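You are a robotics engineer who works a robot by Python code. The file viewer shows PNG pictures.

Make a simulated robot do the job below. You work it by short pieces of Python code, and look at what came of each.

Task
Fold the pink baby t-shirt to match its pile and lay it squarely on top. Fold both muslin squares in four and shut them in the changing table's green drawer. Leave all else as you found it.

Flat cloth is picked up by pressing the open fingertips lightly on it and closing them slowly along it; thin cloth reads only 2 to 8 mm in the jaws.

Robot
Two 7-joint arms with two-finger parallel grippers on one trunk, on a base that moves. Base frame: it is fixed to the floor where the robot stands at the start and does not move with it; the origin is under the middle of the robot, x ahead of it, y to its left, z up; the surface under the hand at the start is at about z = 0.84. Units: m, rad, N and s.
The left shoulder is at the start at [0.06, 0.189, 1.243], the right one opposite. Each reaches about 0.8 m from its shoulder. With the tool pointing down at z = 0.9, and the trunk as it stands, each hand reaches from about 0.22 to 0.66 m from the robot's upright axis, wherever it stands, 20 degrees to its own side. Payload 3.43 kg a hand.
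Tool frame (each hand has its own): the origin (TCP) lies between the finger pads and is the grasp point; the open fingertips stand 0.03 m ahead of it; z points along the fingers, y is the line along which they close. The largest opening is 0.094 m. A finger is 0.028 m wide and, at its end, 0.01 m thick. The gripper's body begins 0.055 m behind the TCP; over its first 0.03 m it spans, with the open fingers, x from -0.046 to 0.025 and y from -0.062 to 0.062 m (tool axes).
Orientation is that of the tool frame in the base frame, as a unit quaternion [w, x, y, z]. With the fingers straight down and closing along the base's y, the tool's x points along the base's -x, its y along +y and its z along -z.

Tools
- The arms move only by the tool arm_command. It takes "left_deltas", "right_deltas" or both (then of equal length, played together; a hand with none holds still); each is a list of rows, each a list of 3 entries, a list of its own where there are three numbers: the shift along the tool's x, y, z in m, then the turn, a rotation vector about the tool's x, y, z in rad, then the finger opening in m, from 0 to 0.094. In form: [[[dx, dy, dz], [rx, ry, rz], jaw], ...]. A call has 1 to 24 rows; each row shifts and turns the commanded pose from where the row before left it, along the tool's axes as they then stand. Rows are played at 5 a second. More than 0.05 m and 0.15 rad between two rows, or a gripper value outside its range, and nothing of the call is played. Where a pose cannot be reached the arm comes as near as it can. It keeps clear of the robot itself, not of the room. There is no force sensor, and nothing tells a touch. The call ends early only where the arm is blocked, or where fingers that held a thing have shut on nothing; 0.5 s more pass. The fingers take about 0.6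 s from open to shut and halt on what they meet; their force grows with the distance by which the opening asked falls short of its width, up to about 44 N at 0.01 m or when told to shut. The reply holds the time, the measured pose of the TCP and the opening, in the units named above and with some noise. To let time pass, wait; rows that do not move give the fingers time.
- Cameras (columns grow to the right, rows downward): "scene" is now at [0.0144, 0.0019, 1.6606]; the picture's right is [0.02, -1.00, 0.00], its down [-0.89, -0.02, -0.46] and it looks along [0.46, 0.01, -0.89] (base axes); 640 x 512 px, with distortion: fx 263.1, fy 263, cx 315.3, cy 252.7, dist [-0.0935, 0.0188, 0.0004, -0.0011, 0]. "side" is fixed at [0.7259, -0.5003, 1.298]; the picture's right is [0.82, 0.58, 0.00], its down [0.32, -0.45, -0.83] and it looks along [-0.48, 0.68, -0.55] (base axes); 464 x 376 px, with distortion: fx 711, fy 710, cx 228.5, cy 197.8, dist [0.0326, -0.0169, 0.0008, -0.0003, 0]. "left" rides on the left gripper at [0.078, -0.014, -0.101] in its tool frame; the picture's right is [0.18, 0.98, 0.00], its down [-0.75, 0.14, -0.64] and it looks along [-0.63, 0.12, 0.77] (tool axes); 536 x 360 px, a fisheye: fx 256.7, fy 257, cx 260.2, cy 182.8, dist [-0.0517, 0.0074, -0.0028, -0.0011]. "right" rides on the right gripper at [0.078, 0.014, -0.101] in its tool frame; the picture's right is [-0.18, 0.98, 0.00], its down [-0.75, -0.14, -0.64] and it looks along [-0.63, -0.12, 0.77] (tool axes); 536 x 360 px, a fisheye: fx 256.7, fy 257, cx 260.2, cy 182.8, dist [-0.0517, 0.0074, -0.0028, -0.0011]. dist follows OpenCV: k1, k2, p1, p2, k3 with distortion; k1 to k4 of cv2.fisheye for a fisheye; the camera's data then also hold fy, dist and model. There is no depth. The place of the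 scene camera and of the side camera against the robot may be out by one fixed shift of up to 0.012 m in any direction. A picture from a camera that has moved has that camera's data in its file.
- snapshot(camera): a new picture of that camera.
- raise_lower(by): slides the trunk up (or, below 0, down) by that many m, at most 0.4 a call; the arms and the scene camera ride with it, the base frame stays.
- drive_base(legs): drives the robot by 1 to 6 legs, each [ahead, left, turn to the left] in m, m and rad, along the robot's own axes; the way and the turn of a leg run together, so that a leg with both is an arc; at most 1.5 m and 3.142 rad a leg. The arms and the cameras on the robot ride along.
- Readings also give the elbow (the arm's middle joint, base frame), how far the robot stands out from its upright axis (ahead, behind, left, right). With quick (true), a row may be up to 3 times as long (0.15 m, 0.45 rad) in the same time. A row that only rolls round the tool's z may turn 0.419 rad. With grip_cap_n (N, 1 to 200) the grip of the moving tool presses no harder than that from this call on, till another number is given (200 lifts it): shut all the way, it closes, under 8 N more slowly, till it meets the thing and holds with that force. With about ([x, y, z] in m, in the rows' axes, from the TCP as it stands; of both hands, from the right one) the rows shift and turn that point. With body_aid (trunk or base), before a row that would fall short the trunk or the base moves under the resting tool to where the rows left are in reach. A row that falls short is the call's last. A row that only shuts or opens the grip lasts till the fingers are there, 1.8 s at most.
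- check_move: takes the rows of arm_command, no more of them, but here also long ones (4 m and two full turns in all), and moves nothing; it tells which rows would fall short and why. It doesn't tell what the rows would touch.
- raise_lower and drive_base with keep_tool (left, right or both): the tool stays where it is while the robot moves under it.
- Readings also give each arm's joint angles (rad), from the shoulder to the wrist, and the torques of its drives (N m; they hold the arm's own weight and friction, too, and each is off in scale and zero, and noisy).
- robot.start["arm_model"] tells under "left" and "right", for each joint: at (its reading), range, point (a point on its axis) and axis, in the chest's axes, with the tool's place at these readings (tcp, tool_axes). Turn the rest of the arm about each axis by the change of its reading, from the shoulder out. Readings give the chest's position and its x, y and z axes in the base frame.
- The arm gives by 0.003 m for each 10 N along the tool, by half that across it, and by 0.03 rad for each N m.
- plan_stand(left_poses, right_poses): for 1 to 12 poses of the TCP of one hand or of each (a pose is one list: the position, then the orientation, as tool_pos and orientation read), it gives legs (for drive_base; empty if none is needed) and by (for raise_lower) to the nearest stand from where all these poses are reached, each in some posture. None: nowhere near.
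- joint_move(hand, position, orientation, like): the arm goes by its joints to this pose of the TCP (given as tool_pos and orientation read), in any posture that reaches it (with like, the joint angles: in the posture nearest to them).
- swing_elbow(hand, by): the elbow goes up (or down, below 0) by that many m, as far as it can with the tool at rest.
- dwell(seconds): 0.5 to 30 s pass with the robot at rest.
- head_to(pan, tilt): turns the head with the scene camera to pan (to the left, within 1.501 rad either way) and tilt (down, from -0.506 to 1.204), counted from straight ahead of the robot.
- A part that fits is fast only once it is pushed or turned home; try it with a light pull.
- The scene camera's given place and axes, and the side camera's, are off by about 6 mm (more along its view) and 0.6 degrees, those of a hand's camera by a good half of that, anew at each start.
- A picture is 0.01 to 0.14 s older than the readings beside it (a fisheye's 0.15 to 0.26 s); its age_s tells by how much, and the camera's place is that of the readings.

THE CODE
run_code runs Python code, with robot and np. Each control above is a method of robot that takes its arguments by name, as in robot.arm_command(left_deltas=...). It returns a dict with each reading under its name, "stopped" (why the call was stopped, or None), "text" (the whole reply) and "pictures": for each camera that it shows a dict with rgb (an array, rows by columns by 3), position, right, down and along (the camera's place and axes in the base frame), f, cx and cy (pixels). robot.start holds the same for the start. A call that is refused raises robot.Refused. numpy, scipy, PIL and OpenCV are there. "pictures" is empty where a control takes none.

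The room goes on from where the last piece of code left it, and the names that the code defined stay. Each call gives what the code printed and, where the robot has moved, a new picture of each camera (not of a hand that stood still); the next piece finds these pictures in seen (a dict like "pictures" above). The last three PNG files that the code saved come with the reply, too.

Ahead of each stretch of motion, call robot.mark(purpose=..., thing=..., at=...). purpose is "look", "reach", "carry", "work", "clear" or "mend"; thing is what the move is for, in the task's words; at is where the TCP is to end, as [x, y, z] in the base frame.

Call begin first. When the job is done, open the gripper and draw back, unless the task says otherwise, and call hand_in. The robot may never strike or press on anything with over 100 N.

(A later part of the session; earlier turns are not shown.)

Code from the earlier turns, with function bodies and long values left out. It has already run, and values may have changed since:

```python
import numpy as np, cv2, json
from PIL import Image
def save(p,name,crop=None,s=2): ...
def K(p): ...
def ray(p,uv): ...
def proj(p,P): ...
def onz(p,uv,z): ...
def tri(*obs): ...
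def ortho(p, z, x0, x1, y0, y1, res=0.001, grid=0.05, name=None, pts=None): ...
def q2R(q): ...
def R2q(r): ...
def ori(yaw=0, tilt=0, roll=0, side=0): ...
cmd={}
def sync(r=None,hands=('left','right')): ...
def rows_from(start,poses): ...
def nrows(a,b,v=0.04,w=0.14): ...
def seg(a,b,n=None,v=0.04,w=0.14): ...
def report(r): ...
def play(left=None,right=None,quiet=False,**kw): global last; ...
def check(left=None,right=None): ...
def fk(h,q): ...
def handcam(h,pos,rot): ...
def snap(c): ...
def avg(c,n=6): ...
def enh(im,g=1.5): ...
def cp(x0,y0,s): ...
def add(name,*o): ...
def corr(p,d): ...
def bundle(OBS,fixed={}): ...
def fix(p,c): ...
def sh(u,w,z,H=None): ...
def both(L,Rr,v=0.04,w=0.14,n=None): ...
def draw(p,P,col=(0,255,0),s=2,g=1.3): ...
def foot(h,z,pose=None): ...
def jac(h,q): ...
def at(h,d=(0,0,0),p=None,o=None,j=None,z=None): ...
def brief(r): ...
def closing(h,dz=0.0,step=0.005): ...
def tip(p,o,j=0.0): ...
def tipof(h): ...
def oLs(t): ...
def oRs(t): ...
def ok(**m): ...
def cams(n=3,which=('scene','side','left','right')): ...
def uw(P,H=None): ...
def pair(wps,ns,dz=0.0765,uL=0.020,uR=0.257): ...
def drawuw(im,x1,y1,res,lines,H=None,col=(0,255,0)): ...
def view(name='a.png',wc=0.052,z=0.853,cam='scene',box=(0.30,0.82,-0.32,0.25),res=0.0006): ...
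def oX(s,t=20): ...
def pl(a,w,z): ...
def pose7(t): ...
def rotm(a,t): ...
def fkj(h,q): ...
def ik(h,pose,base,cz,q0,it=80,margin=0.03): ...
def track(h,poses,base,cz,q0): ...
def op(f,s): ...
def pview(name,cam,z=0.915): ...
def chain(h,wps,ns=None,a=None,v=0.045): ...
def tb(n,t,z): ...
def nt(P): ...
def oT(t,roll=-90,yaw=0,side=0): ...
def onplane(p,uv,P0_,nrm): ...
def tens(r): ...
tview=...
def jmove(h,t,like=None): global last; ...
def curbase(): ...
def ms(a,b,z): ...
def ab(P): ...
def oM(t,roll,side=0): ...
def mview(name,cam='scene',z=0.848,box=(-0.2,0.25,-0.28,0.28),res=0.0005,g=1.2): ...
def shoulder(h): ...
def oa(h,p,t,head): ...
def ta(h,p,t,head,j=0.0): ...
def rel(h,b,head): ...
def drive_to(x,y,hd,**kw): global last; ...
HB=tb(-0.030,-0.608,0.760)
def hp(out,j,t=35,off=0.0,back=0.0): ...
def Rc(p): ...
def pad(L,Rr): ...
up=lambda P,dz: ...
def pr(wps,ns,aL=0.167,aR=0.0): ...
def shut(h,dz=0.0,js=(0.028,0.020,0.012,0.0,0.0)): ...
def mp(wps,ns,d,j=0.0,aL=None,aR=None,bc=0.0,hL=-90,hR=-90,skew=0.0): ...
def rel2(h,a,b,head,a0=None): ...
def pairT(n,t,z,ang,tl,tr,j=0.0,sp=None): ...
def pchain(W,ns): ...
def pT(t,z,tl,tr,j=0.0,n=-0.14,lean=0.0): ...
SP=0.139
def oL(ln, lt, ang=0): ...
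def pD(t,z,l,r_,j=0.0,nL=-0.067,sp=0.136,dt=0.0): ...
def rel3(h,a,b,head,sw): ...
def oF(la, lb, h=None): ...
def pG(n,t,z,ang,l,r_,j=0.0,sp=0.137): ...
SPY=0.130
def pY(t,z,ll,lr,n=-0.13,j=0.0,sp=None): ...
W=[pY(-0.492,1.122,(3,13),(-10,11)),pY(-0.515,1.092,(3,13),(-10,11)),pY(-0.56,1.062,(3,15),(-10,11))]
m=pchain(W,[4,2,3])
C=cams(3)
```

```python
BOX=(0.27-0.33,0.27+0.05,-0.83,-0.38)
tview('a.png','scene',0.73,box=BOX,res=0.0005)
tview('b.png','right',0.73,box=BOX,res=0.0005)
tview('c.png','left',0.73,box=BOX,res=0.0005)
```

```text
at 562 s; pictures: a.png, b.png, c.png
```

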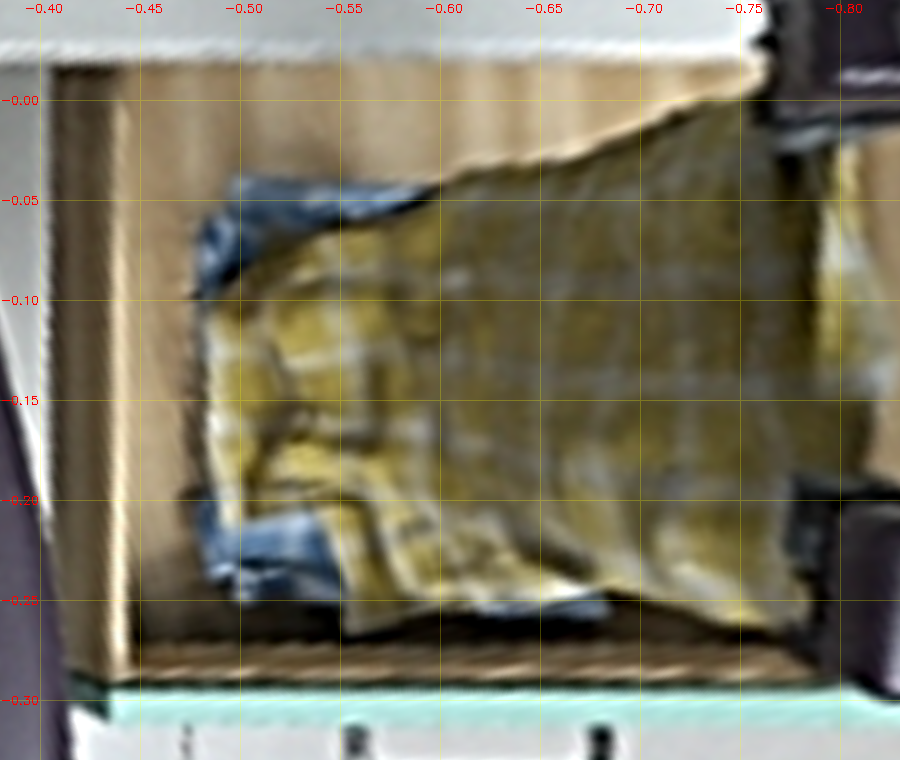

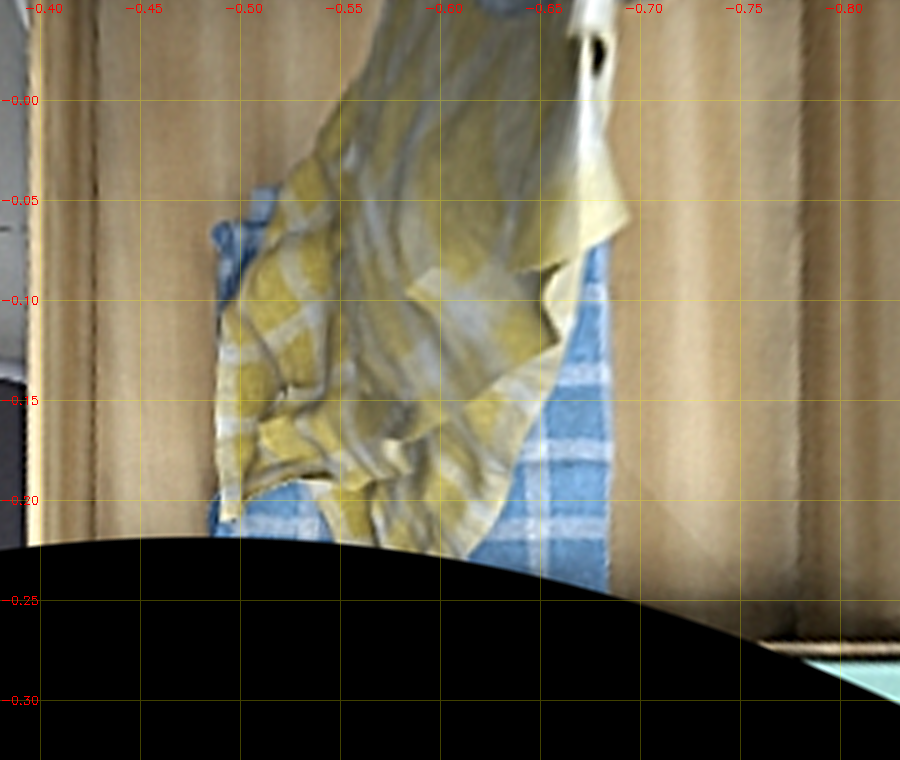

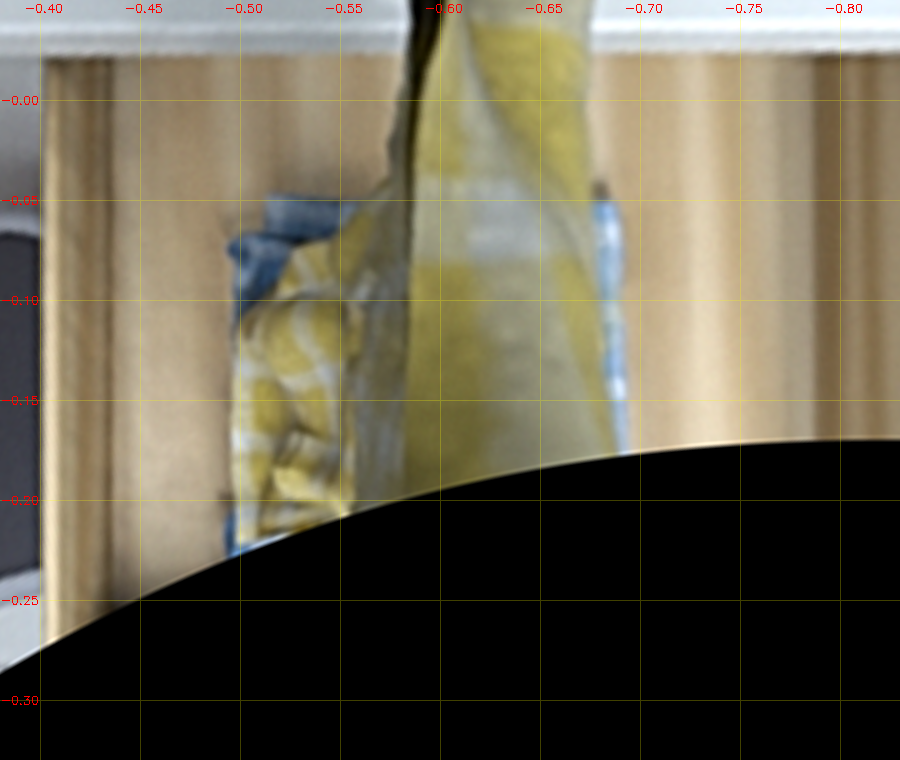

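```python
W=[pY(-0.66,1.005,(3,21),(-10,14),n=-0.142),pY(-0.748,0.955,(3,27),(-10,18),n=-0.148)]
m=pchain(W,[5,5]); assert ok(**m)
r=play(**m)
C=cams(3)
tview('a.png','scene',0.73,box=BOX,res=0.0005)
tview('b.png','right',0.73,box=BOX,res=0.0005)
save(enh(C['scene']['rgb'],1.3),'c.png',(275,165,415,315),7)
```

```text
every row is in reach
left [ 0.0941 -0.7194  0.9809] err [-0.0055 -0.0008 -0.0008] rot 0.010 gap 0.0022 q [-0.46  1.07  0.22  1.08 -0.12  0.31  1.85] tau [  2.4 -18.2  -9.8  -2.4  -0.1  -0.3   0.1]
right [-0.0404 -0.7072  0.9821] err [-0.0038 -0.0012 -0.001 ] rot 0.006 gap 0.0037 q [ 0.08  0.8   0.37  1.41  0.46  0.24 -1.8 ] tau [  0.4 -15.4  -9.7  -3.5  -0.2  -0.5  -0. ]
t 564.8 base [0.0764, -0.1035, -1.419] chest z 1.2483 stopped None
at 565 s; pictures: scene, right, left, side, a.png, b.png, c.png
```

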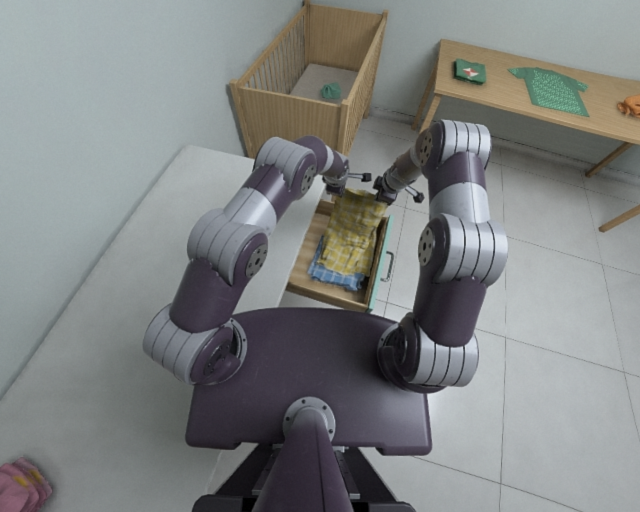

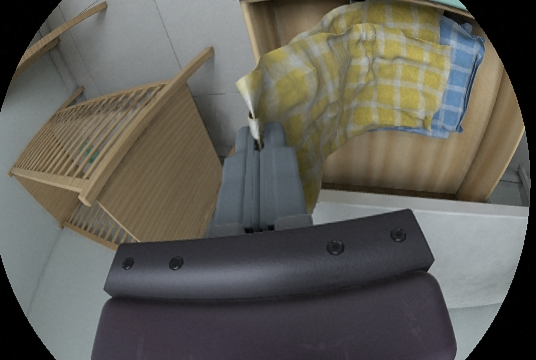

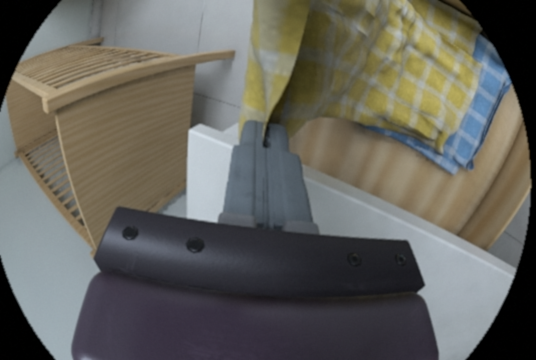

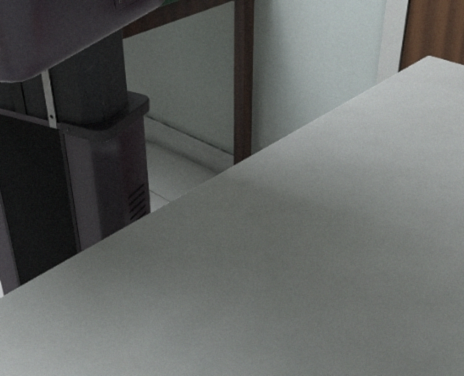

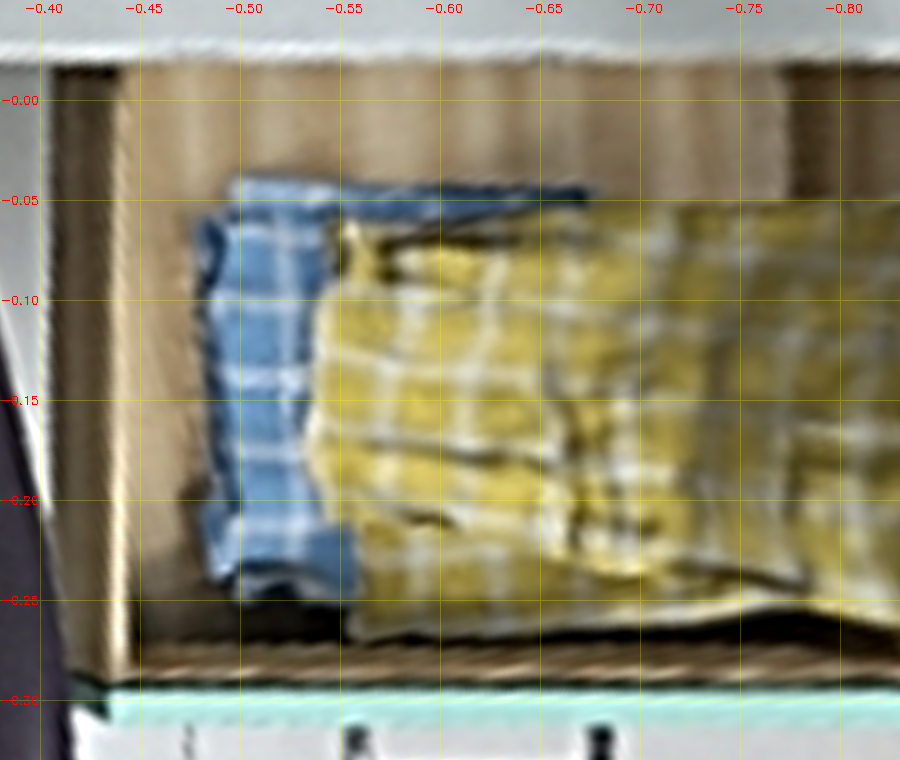

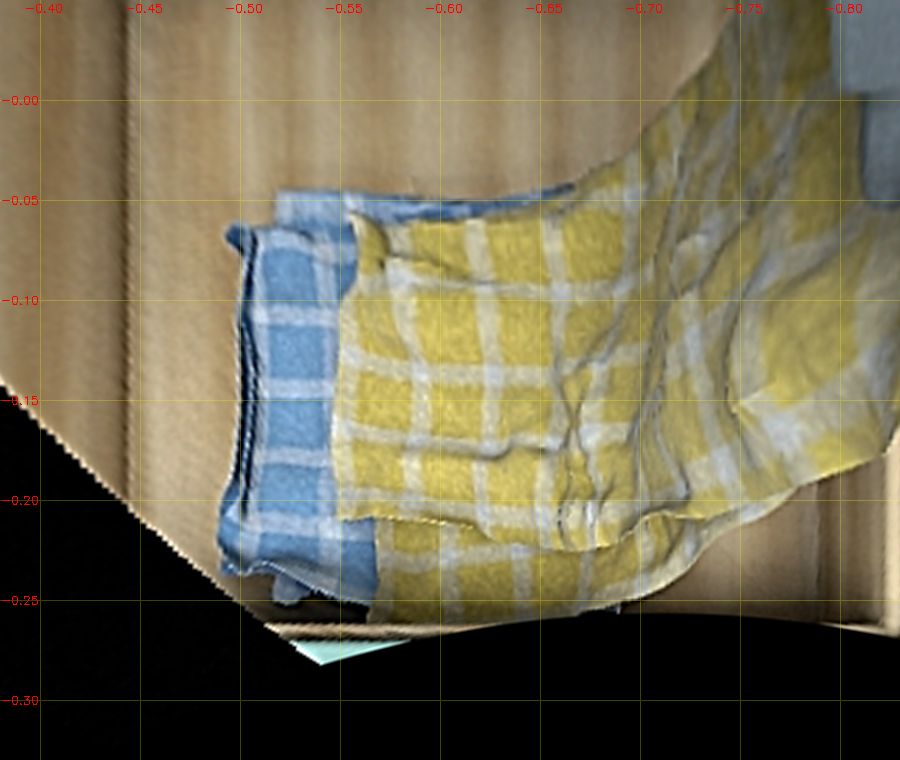

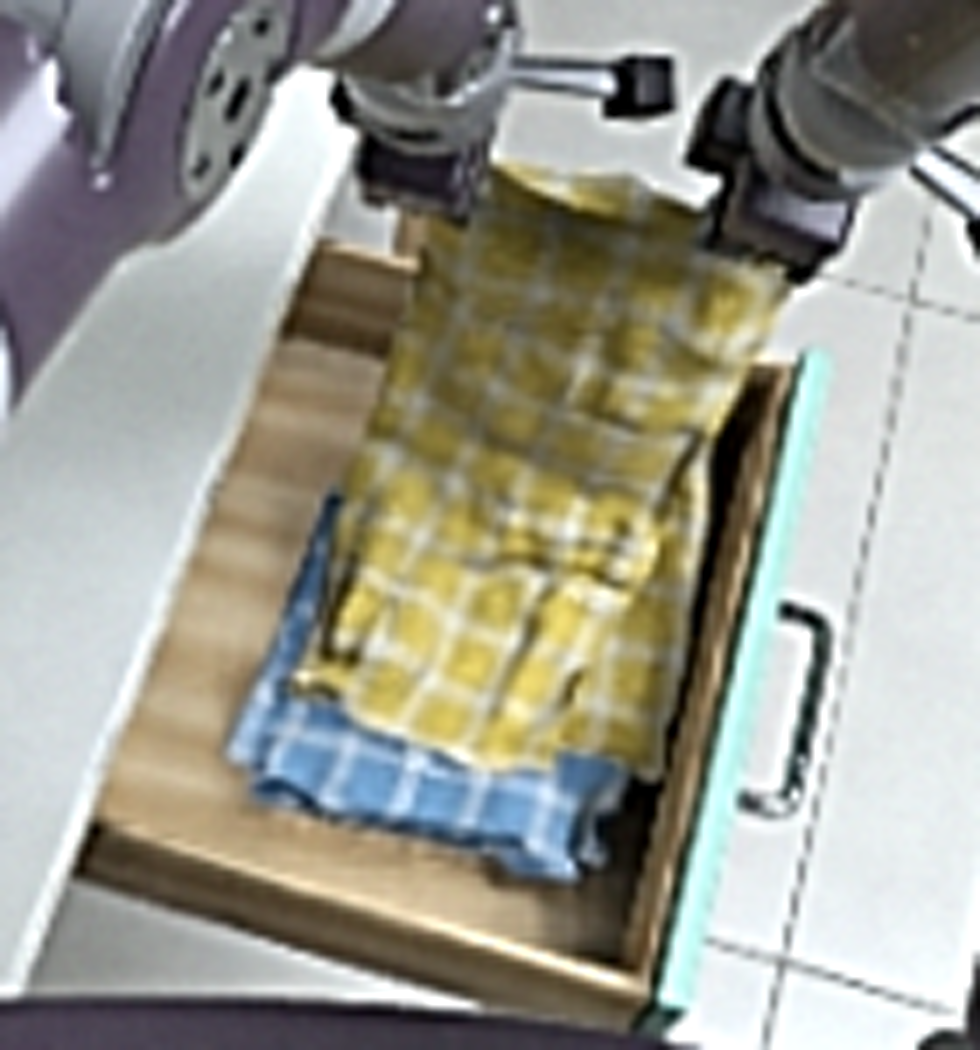

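```python
W=[pY(-0.762,0.872,(3,27),(-10,18),n=-0.147),pY(-0.725,0.856,(3,21),(-10,14),n=-0.146),pY(-0.67,0.828,(3,13),(-10,8),n=-0.145),pY(-0.618,0.788,(3,5),(-10,1),n=-0.144)]
m=pchain(W,[4,3,4,4]); assert ok(**m)
robot.mark(purpose='work',thing='yellow muslin square',at=list(map(float,pY(-0.58,0.752,(3,0),(-10,-3),n=-0.144)[0][0])))
r=play(**m)
C=cams(3)
tview('a.png','scene',0.735,box=BOX,res=0.0005)
tview('b.png','right',0.735,box=BOX,res=0.0005)
tview('c.png','left',0.735,box=BOX,res=0.0005)
```

```text
every row is in reach
left [ 0.116  -0.6019  0.8173] err [-0.0024 -0.0009 -0.0005] rot 0.004 gap 0.0022 q [-0.46  1.32  0.3   1.02  0.09  0.39  1.68] tau [  2.4 -17.6  -8.2  -1.5   0.1   0.    0. ]
right [-0.0207 -0.5869  0.8174] err [-0.0031 -0.0007 -0.0001] rot 0.006 gap 0.0036 q [ 0.04  1.05  0.62  1.24  0.78  0.24 -2.09] tau [  0.2 -14.4  -7.4  -1.8  -0.2  -0.1  -0. ]
t 569.3 base [0.0764, -0.1034, -1.419] chest z 1.2482 stopped None
at 569 s; pictures: scene, right, left, side, a.png, b.png, c.png
```

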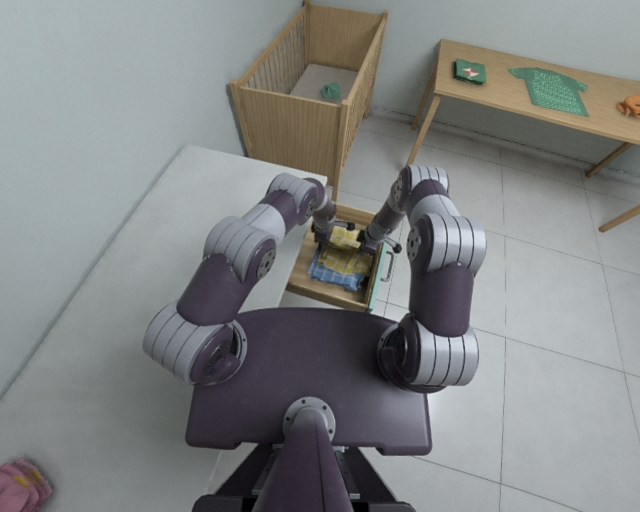

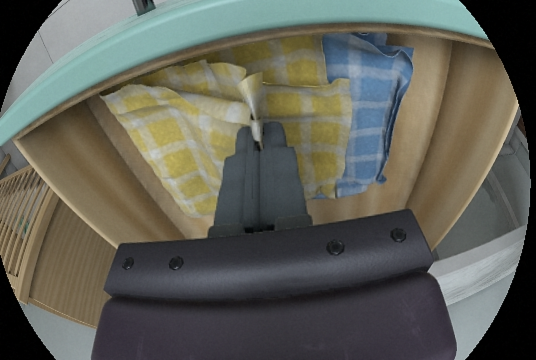

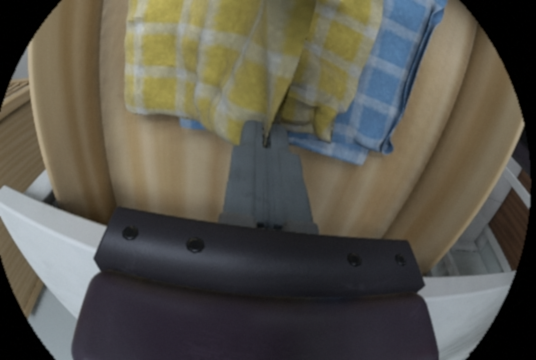

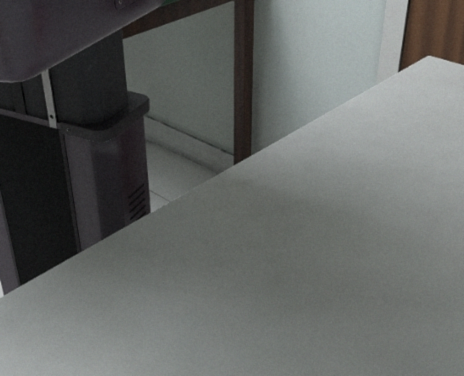

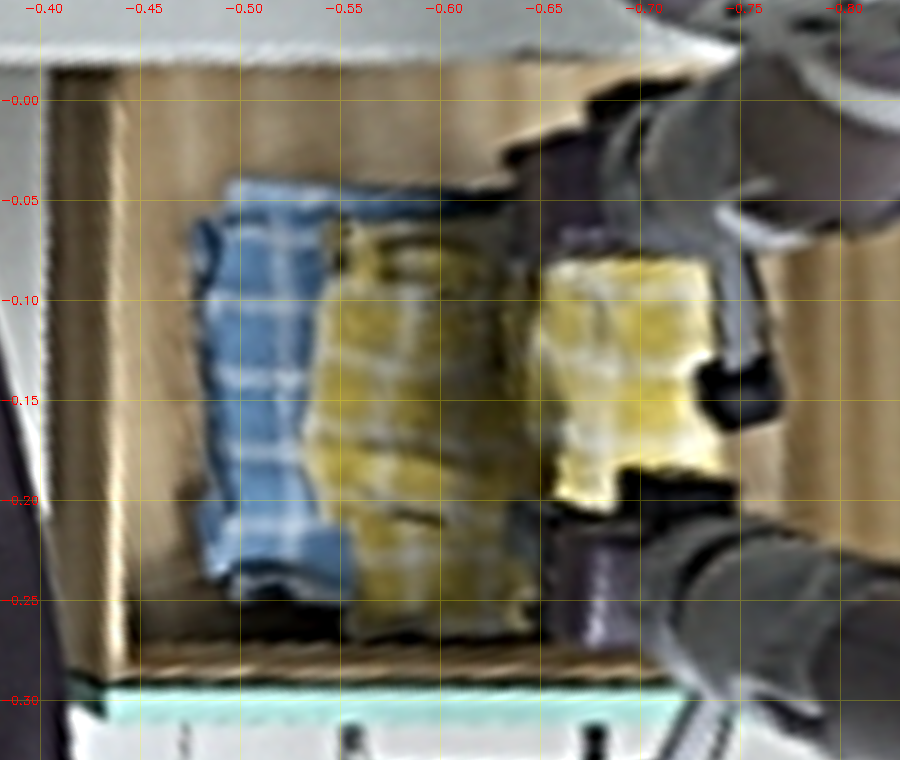

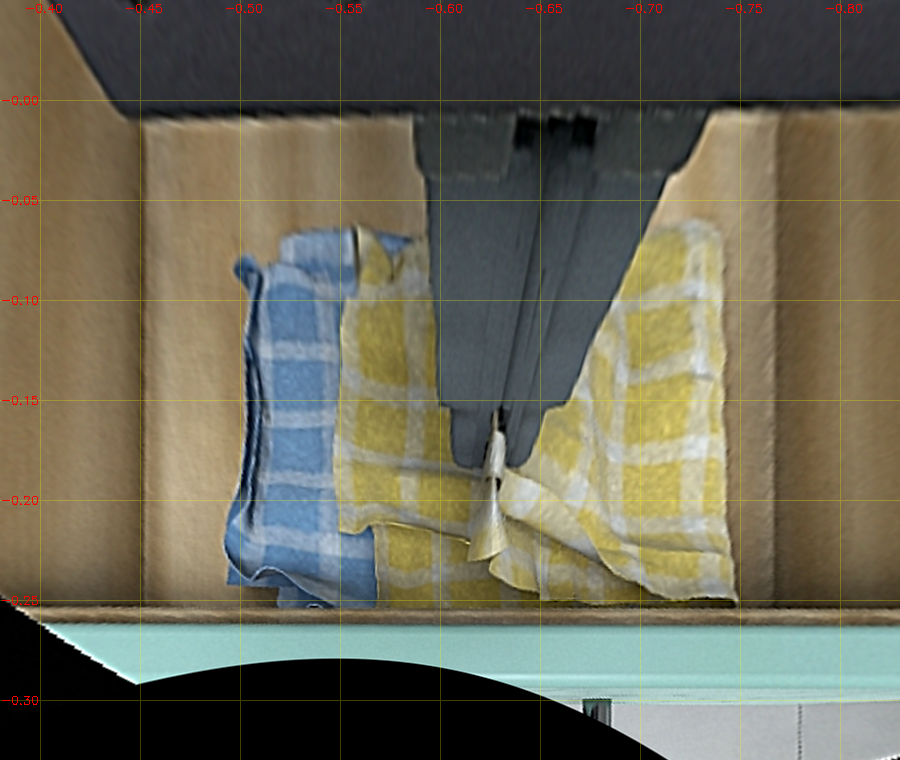

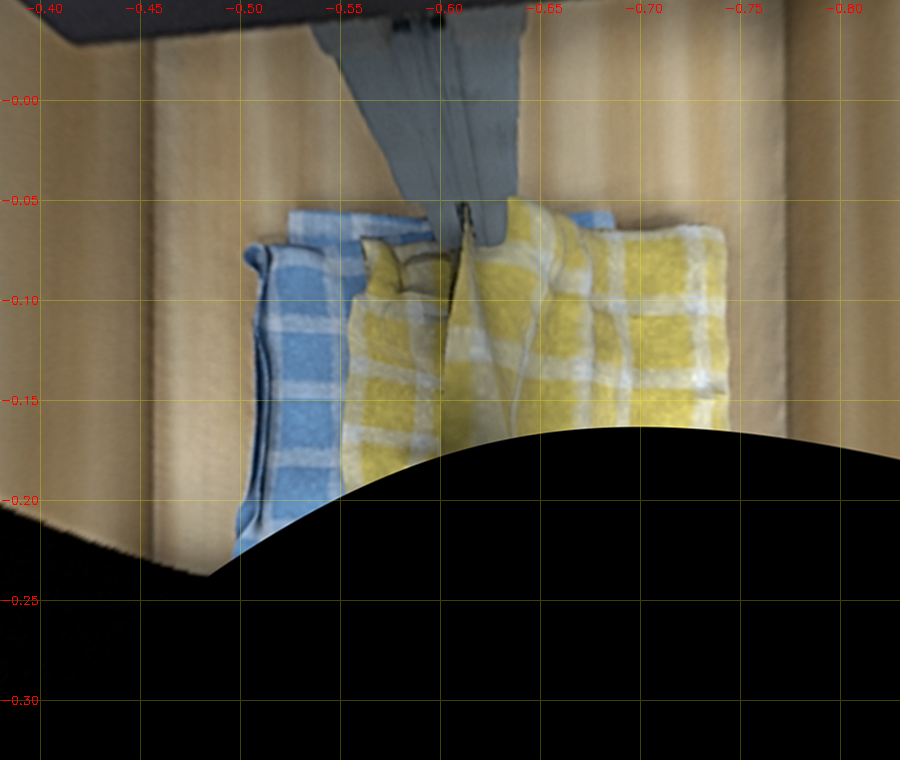

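```python
W=[pY(-0.592,0.764,(3,2),(-10,-1),n=-0.145),pY(-0.577,0.750,(3,0),(-10,-3),n=-0.145)]
m=pchain(W,[2,2]); assert ok(**m)
r=play(**m)
C=cams(3)
tview('a.png','right',0.735,box=BOX,res=0.0005)
tview('b.png','left',0.735,box=BOX,res=0.0005)
save(enh(C['right']['rgb'],1.2),'c.png',(80,10,430,230),3)
```

```text
every row is in reach
left [ 0.1202 -0.5642  0.7795] err [-0.0019 -0.0014 -0.0005] rot 0.003 gap 0.0022 q [-0.47  1.4   0.32  1.    0.12  0.42  1.66] tau [  1.7 -16.6  -7.6  -1.2   0.    0.1   0.1]
right [-0.0166 -0.5476  0.7791] err [-0.0028 -0.0002 -0.0004] rot 0.006 gap 0.0036 q [ 0.02  1.1   0.74  1.14  0.87  0.24 -2.17] tau [  0.2 -13.7  -6.6  -1.4  -0.1  -0.1  -0. ]
t 570.6 base [0.0764, -0.1035, -1.419] chest z 1.2482 stopped None
at 571 s; pictures: scene, right, left, side, a.png, b.png, c.png
```

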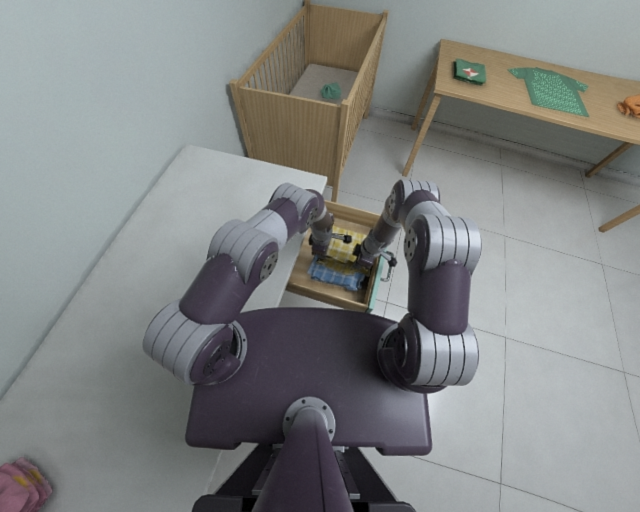

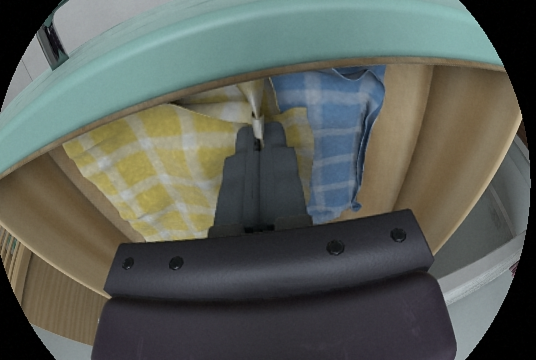

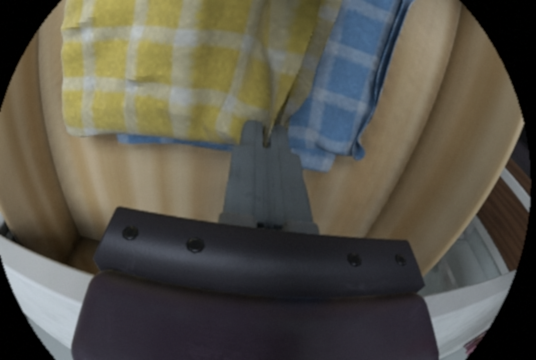

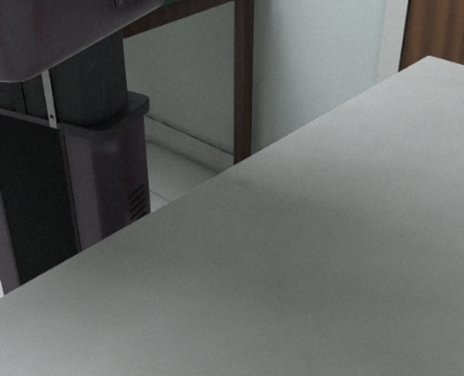

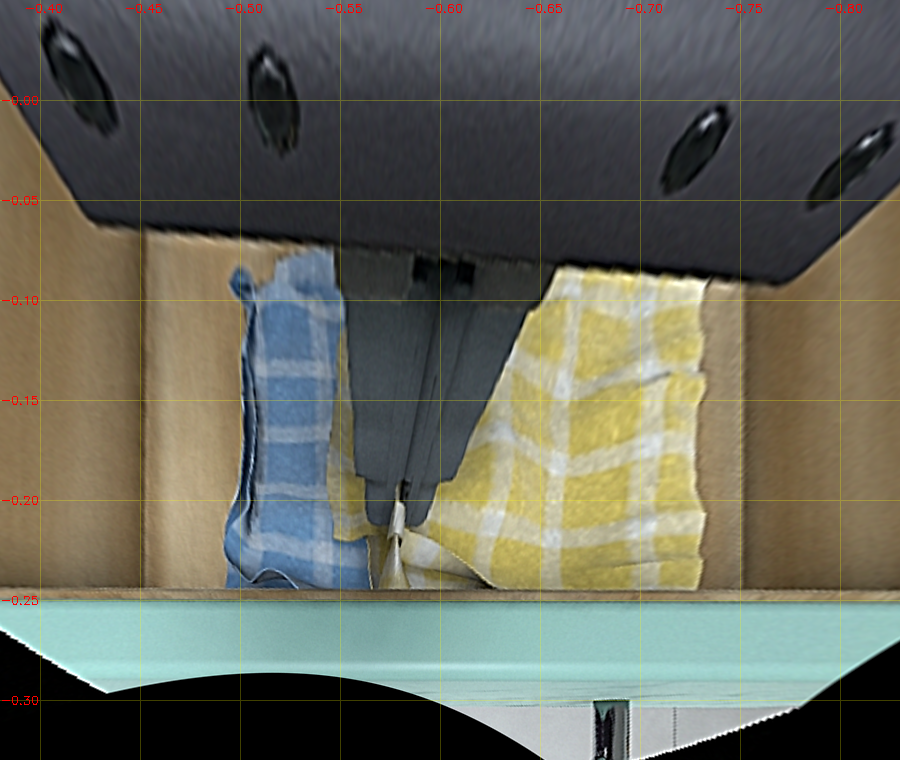

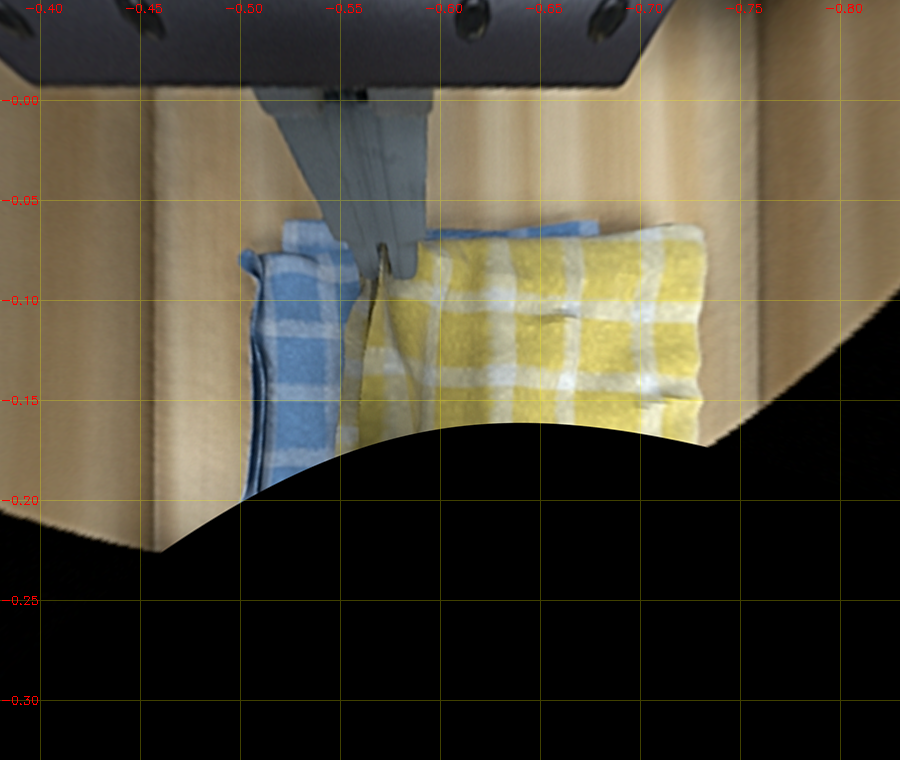

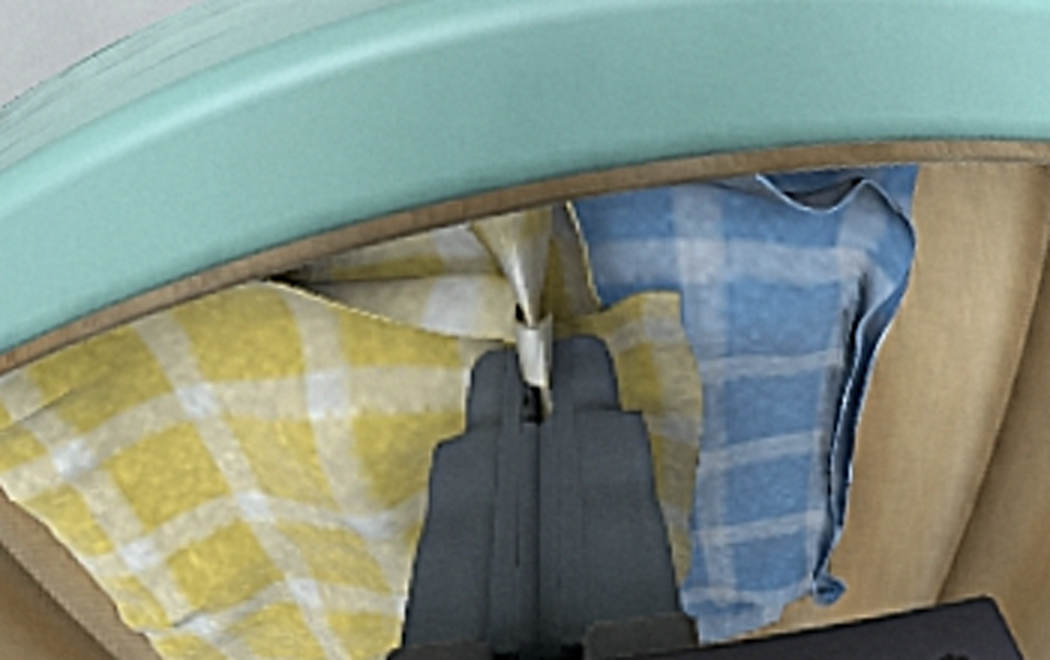

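```python
W=[pY(-0.577,0.750,(3,0),(-10,-3),n=-0.145,j=0.018),pY(-0.560,0.751,(3,0),(-10,-3),n=-0.145,j=0.018),pY(-0.545,0.757,(3,0),(-10,-3),n=-0.145,j=0.018),
   pY(-0.540,0.80,(2,0),(-10,-2),n=-0.145,j=0.022,sp=0.14),pY(-0.545,0.92,(0,2),(-10,0),n=-0.15,j=0.03,sp=0.19)]
m=pchain(W,[2,1,1,2,4]); assert ok(**m)
robot.mark(purpose='clear',thing='yellow muslin square',at=list(map(float,W[-1][0][0])))
r=play(**m)
C=cams(3)
tview('a.png','scene',0.735,box=BOX,res=0.0005)
tview('b.png','right',0.735,box=BOX,res=0.0005)
tview('c.png','left',0.735,box=BOX,res=0.0005)
```

```text
every row is in reach
left [ 0.1471 -0.5333  0.9494] err [-0.0024 -0.0004 -0.0006] rot 0.004 gap 0.0301 q [-0.46  0.73  0.51  1.48 -0.02  0.39  1.78] tau [  0.8 -14.1  -8.5  -1.8   0.2   0.1   0. ]
right [-0.0468 -0.5093  0.95  ] err [-0.0024  0.0005  0.0005] rot 0.002 gap 0.0283 q [ 0.09  0.4   0.87  1.68  0.83  0.24 -2.2 ] tau [ -0.8 -10.   -8.2  -1.6  -0.2   0.1   0.1]
t 578.6 base [0.0764, -0.1034, -1.419] chest z 1.2512 stopped None
at 579 s; pictures: scene, right, left, side, a.png, b.png, c.png
```

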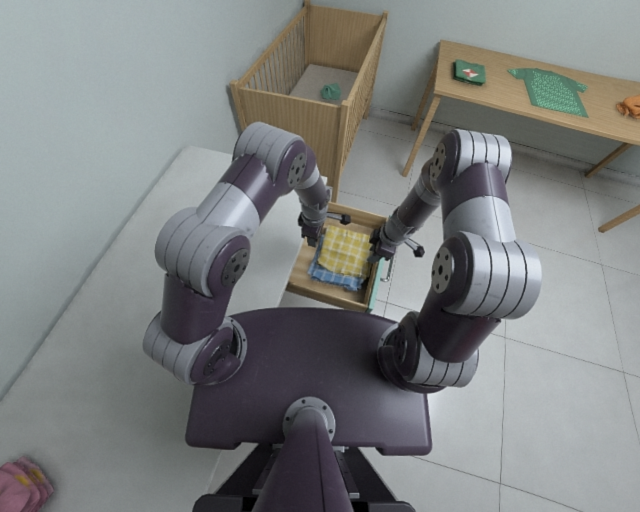

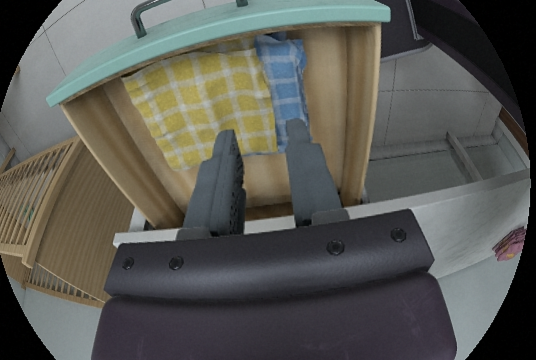

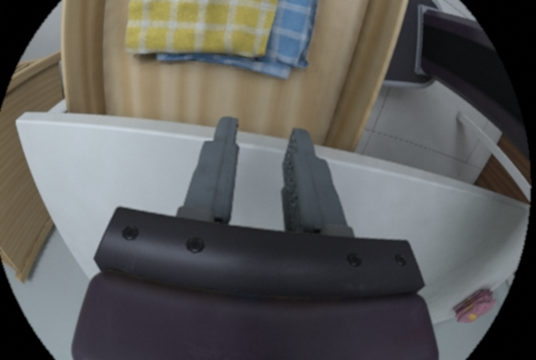

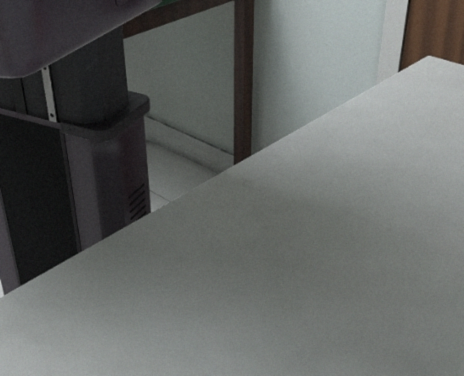

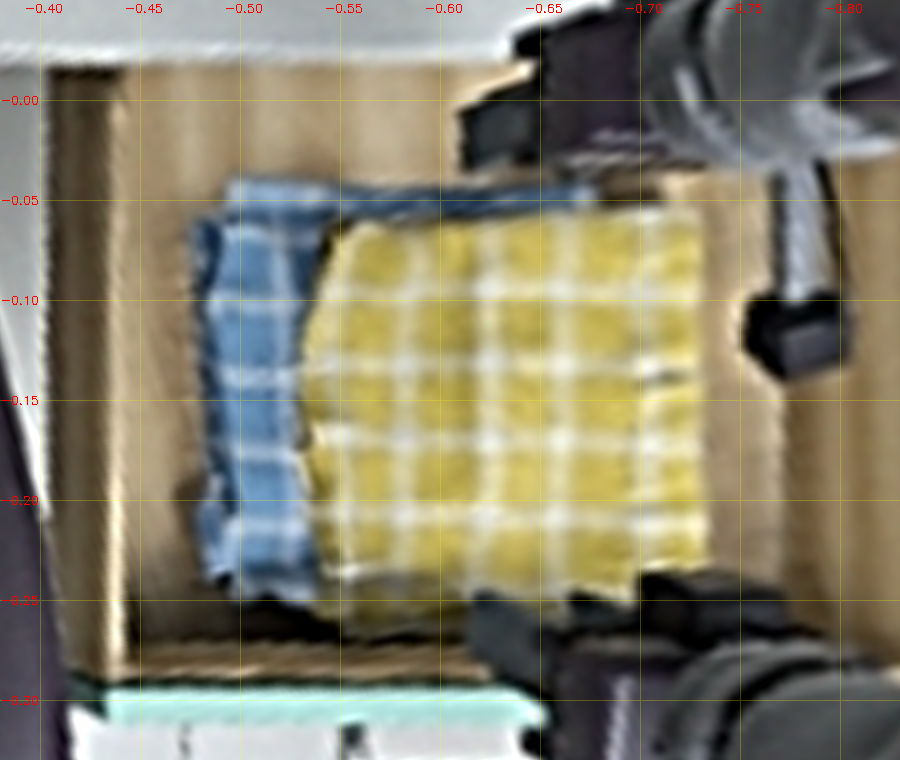

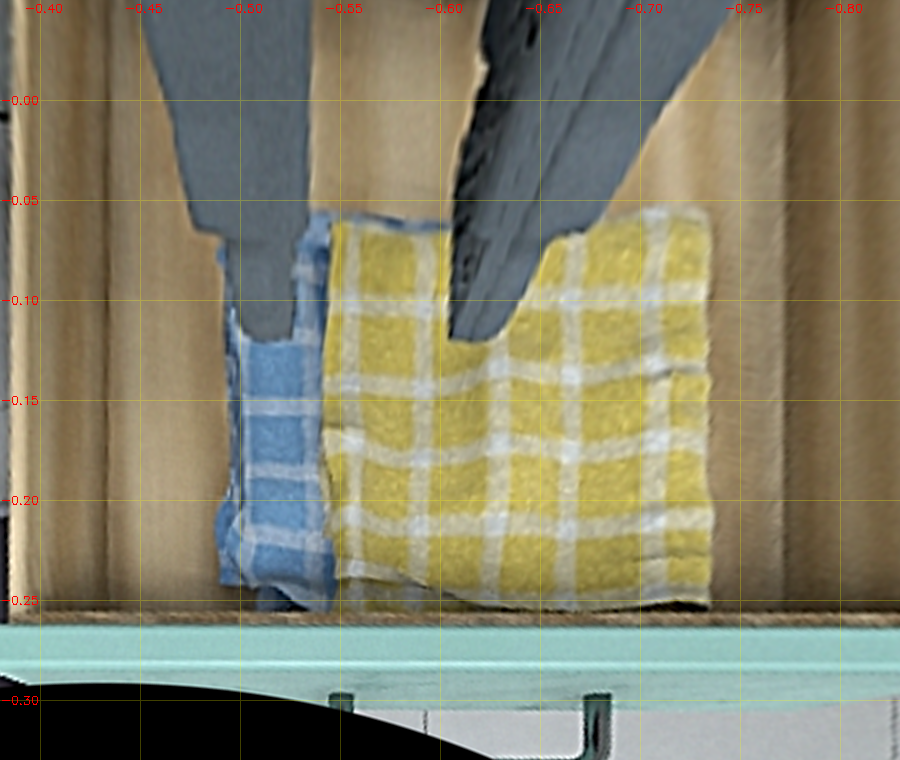

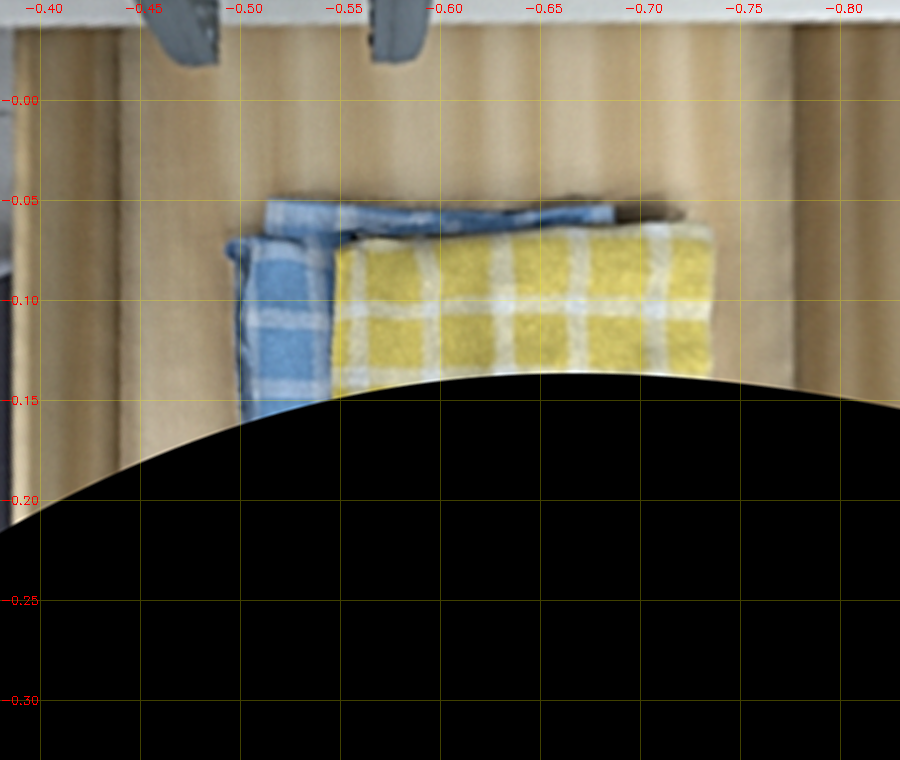

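```python
save(enh(C['scene']['rgb'],1.1),'a.png',(350,215,420,315),9)
save(enh(C['right']['rgb'],1.2),'b.png',(30,0,410,130),3)
print(nt(HB), nt(tipof('right')), nt(tipof('left')))
for nm,P in dict(bar_a=tb(-0.345,-0.548,0.76),bar_b=tb(-0.345,-0.668,0.76),f1=tb(-0.309,-0.41,0.815),f2=tb(-0.309,-0.80,0.815)).items():
    print(nm,proj(C['scene'],P[None]),proj(C['right'],P[None]))
```

```text
[[-0.03  -0.608  0.76 ]] [[-0.245 -0.545  0.92 ]] [[-0.055 -0.545  0.92 ]]
bar_a [[389.4415 280.7227]] [[234.1233 -30.6251]]
bar_b [[394.9417 253.2202]] [[128.6447   5.7362]]
f1 [[375.5522 308.9975]] [[392.2294  -1.5178]]
f2 [[395.3817 216.1886]] [[43.0419 92.8368]]
at 579 s; pictures: a.png, b.png
```

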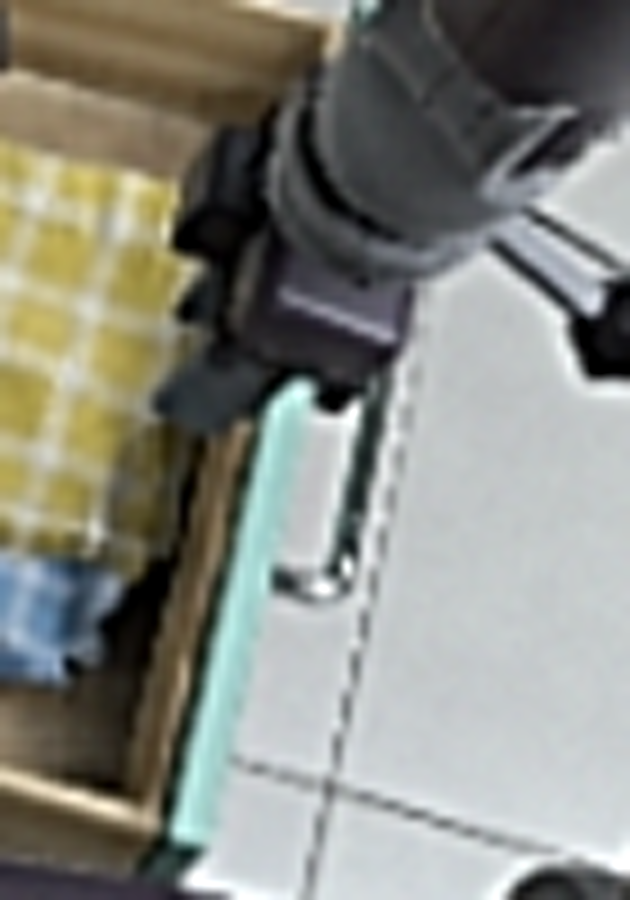

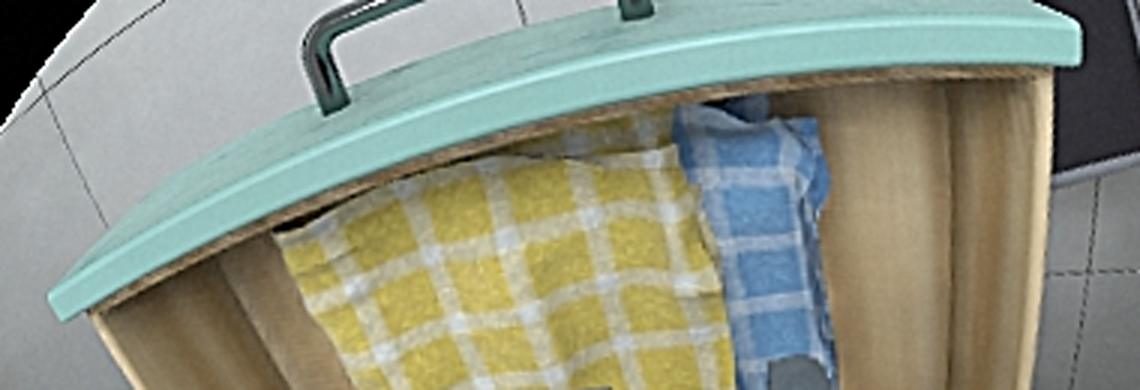

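```python
def pH(n,z=0.736,ln=-20,j=0.05,t=-0.608): return tip(tb(n,t,z),oL(ln,0),j)
Rw=[pH(-0.33,0.90,-14,0.04,t=-0.578),pH(-0.385,0.84,-18,0.05,t=-0.60),pH(-0.385,0.76,-20),pH(-0.378)]
Rr=chain('right',Rw,[3,2,2,1])
Lr=chain('left',[tip(tb(0.09,-0.48,1.0),oL(0,5),0.05)],[len(Rr)])
m=pad(Lr,Rr); print(len(Rr)); assert ok(**m)
push=chain('right',[pH(-0.06),pH(-0.035)],[12,2],a=Rw[-1])
print(len(Rr)+len(push)); print(ok(**pad(Lr,Rr+push)))
```

```text
8
every row is in reach
22
every row is in reach
True
at 579 s; pictures: scene, side
```

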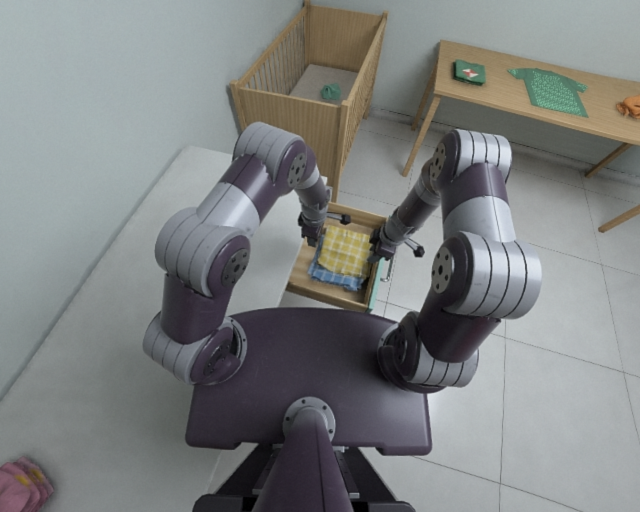

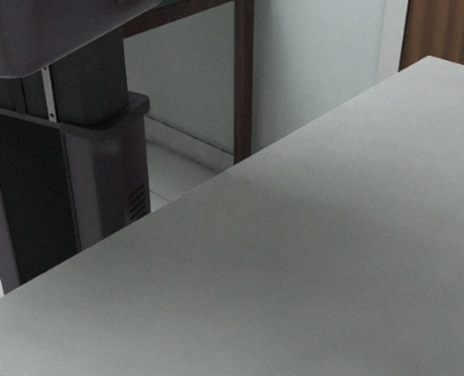

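```python
robot.mark(purpose='reach',thing="changing table's green drawer",at=list(map(float,Rw[-1][0])))
r=play(**m)
C=cams(3)
save(enh(C['right']['rgb'],1.2),'a.png',None,2)
save(enh(C['scene']['rgb'],1.1),'b.png',(300,180,460,320),6)
for nm,P in dict(bar_a=tb(-0.345,-0.548,0.76),bar_m=tb(-0.345,-0.608,0.76),bar_b=tb(-0.345,-0.668,0.76)).items():
    print(nm,proj(C['scene'],P[None]),2*proj(C['right'],P[None]))
```

```text
left [ 0.2994 -0.4854  1.0289] err [-0.0022 -0.0005 -0.001 ] rot 0.007 gap 0.0503 q [-0.07  0.31  0.58  1.85  0.04  0.32  1.32] tau [  0.8 -10.5  -8.   -1.6   0.2  -0.    0.1]
right [-0.1906 -0.5554  0.7643] err [-0.0014 -0.0002  0.0001] rot 0.007 gap 0.0503 q [ 0.58  1.19  0.78  0.89  0.75  0.51 -2.57] tau [ -0.9 -13.7  -7.4  -1.8  -0.1   0.4   0.1]
t 581.3 base [0.0764, -0.1034, -1.419] chest z 1.2442 stopped None
bar_a [[389.9512 280.0572]] [[722.8061 371.0971]]
bar_m [[392.7993 265.8722]] [[545.8355 398.0867]]
bar_b [[395.4585 252.4141]] [[376.992  420.6575]]
at 581 s; pictures: scene, right, left, side, a.png, b.png
```

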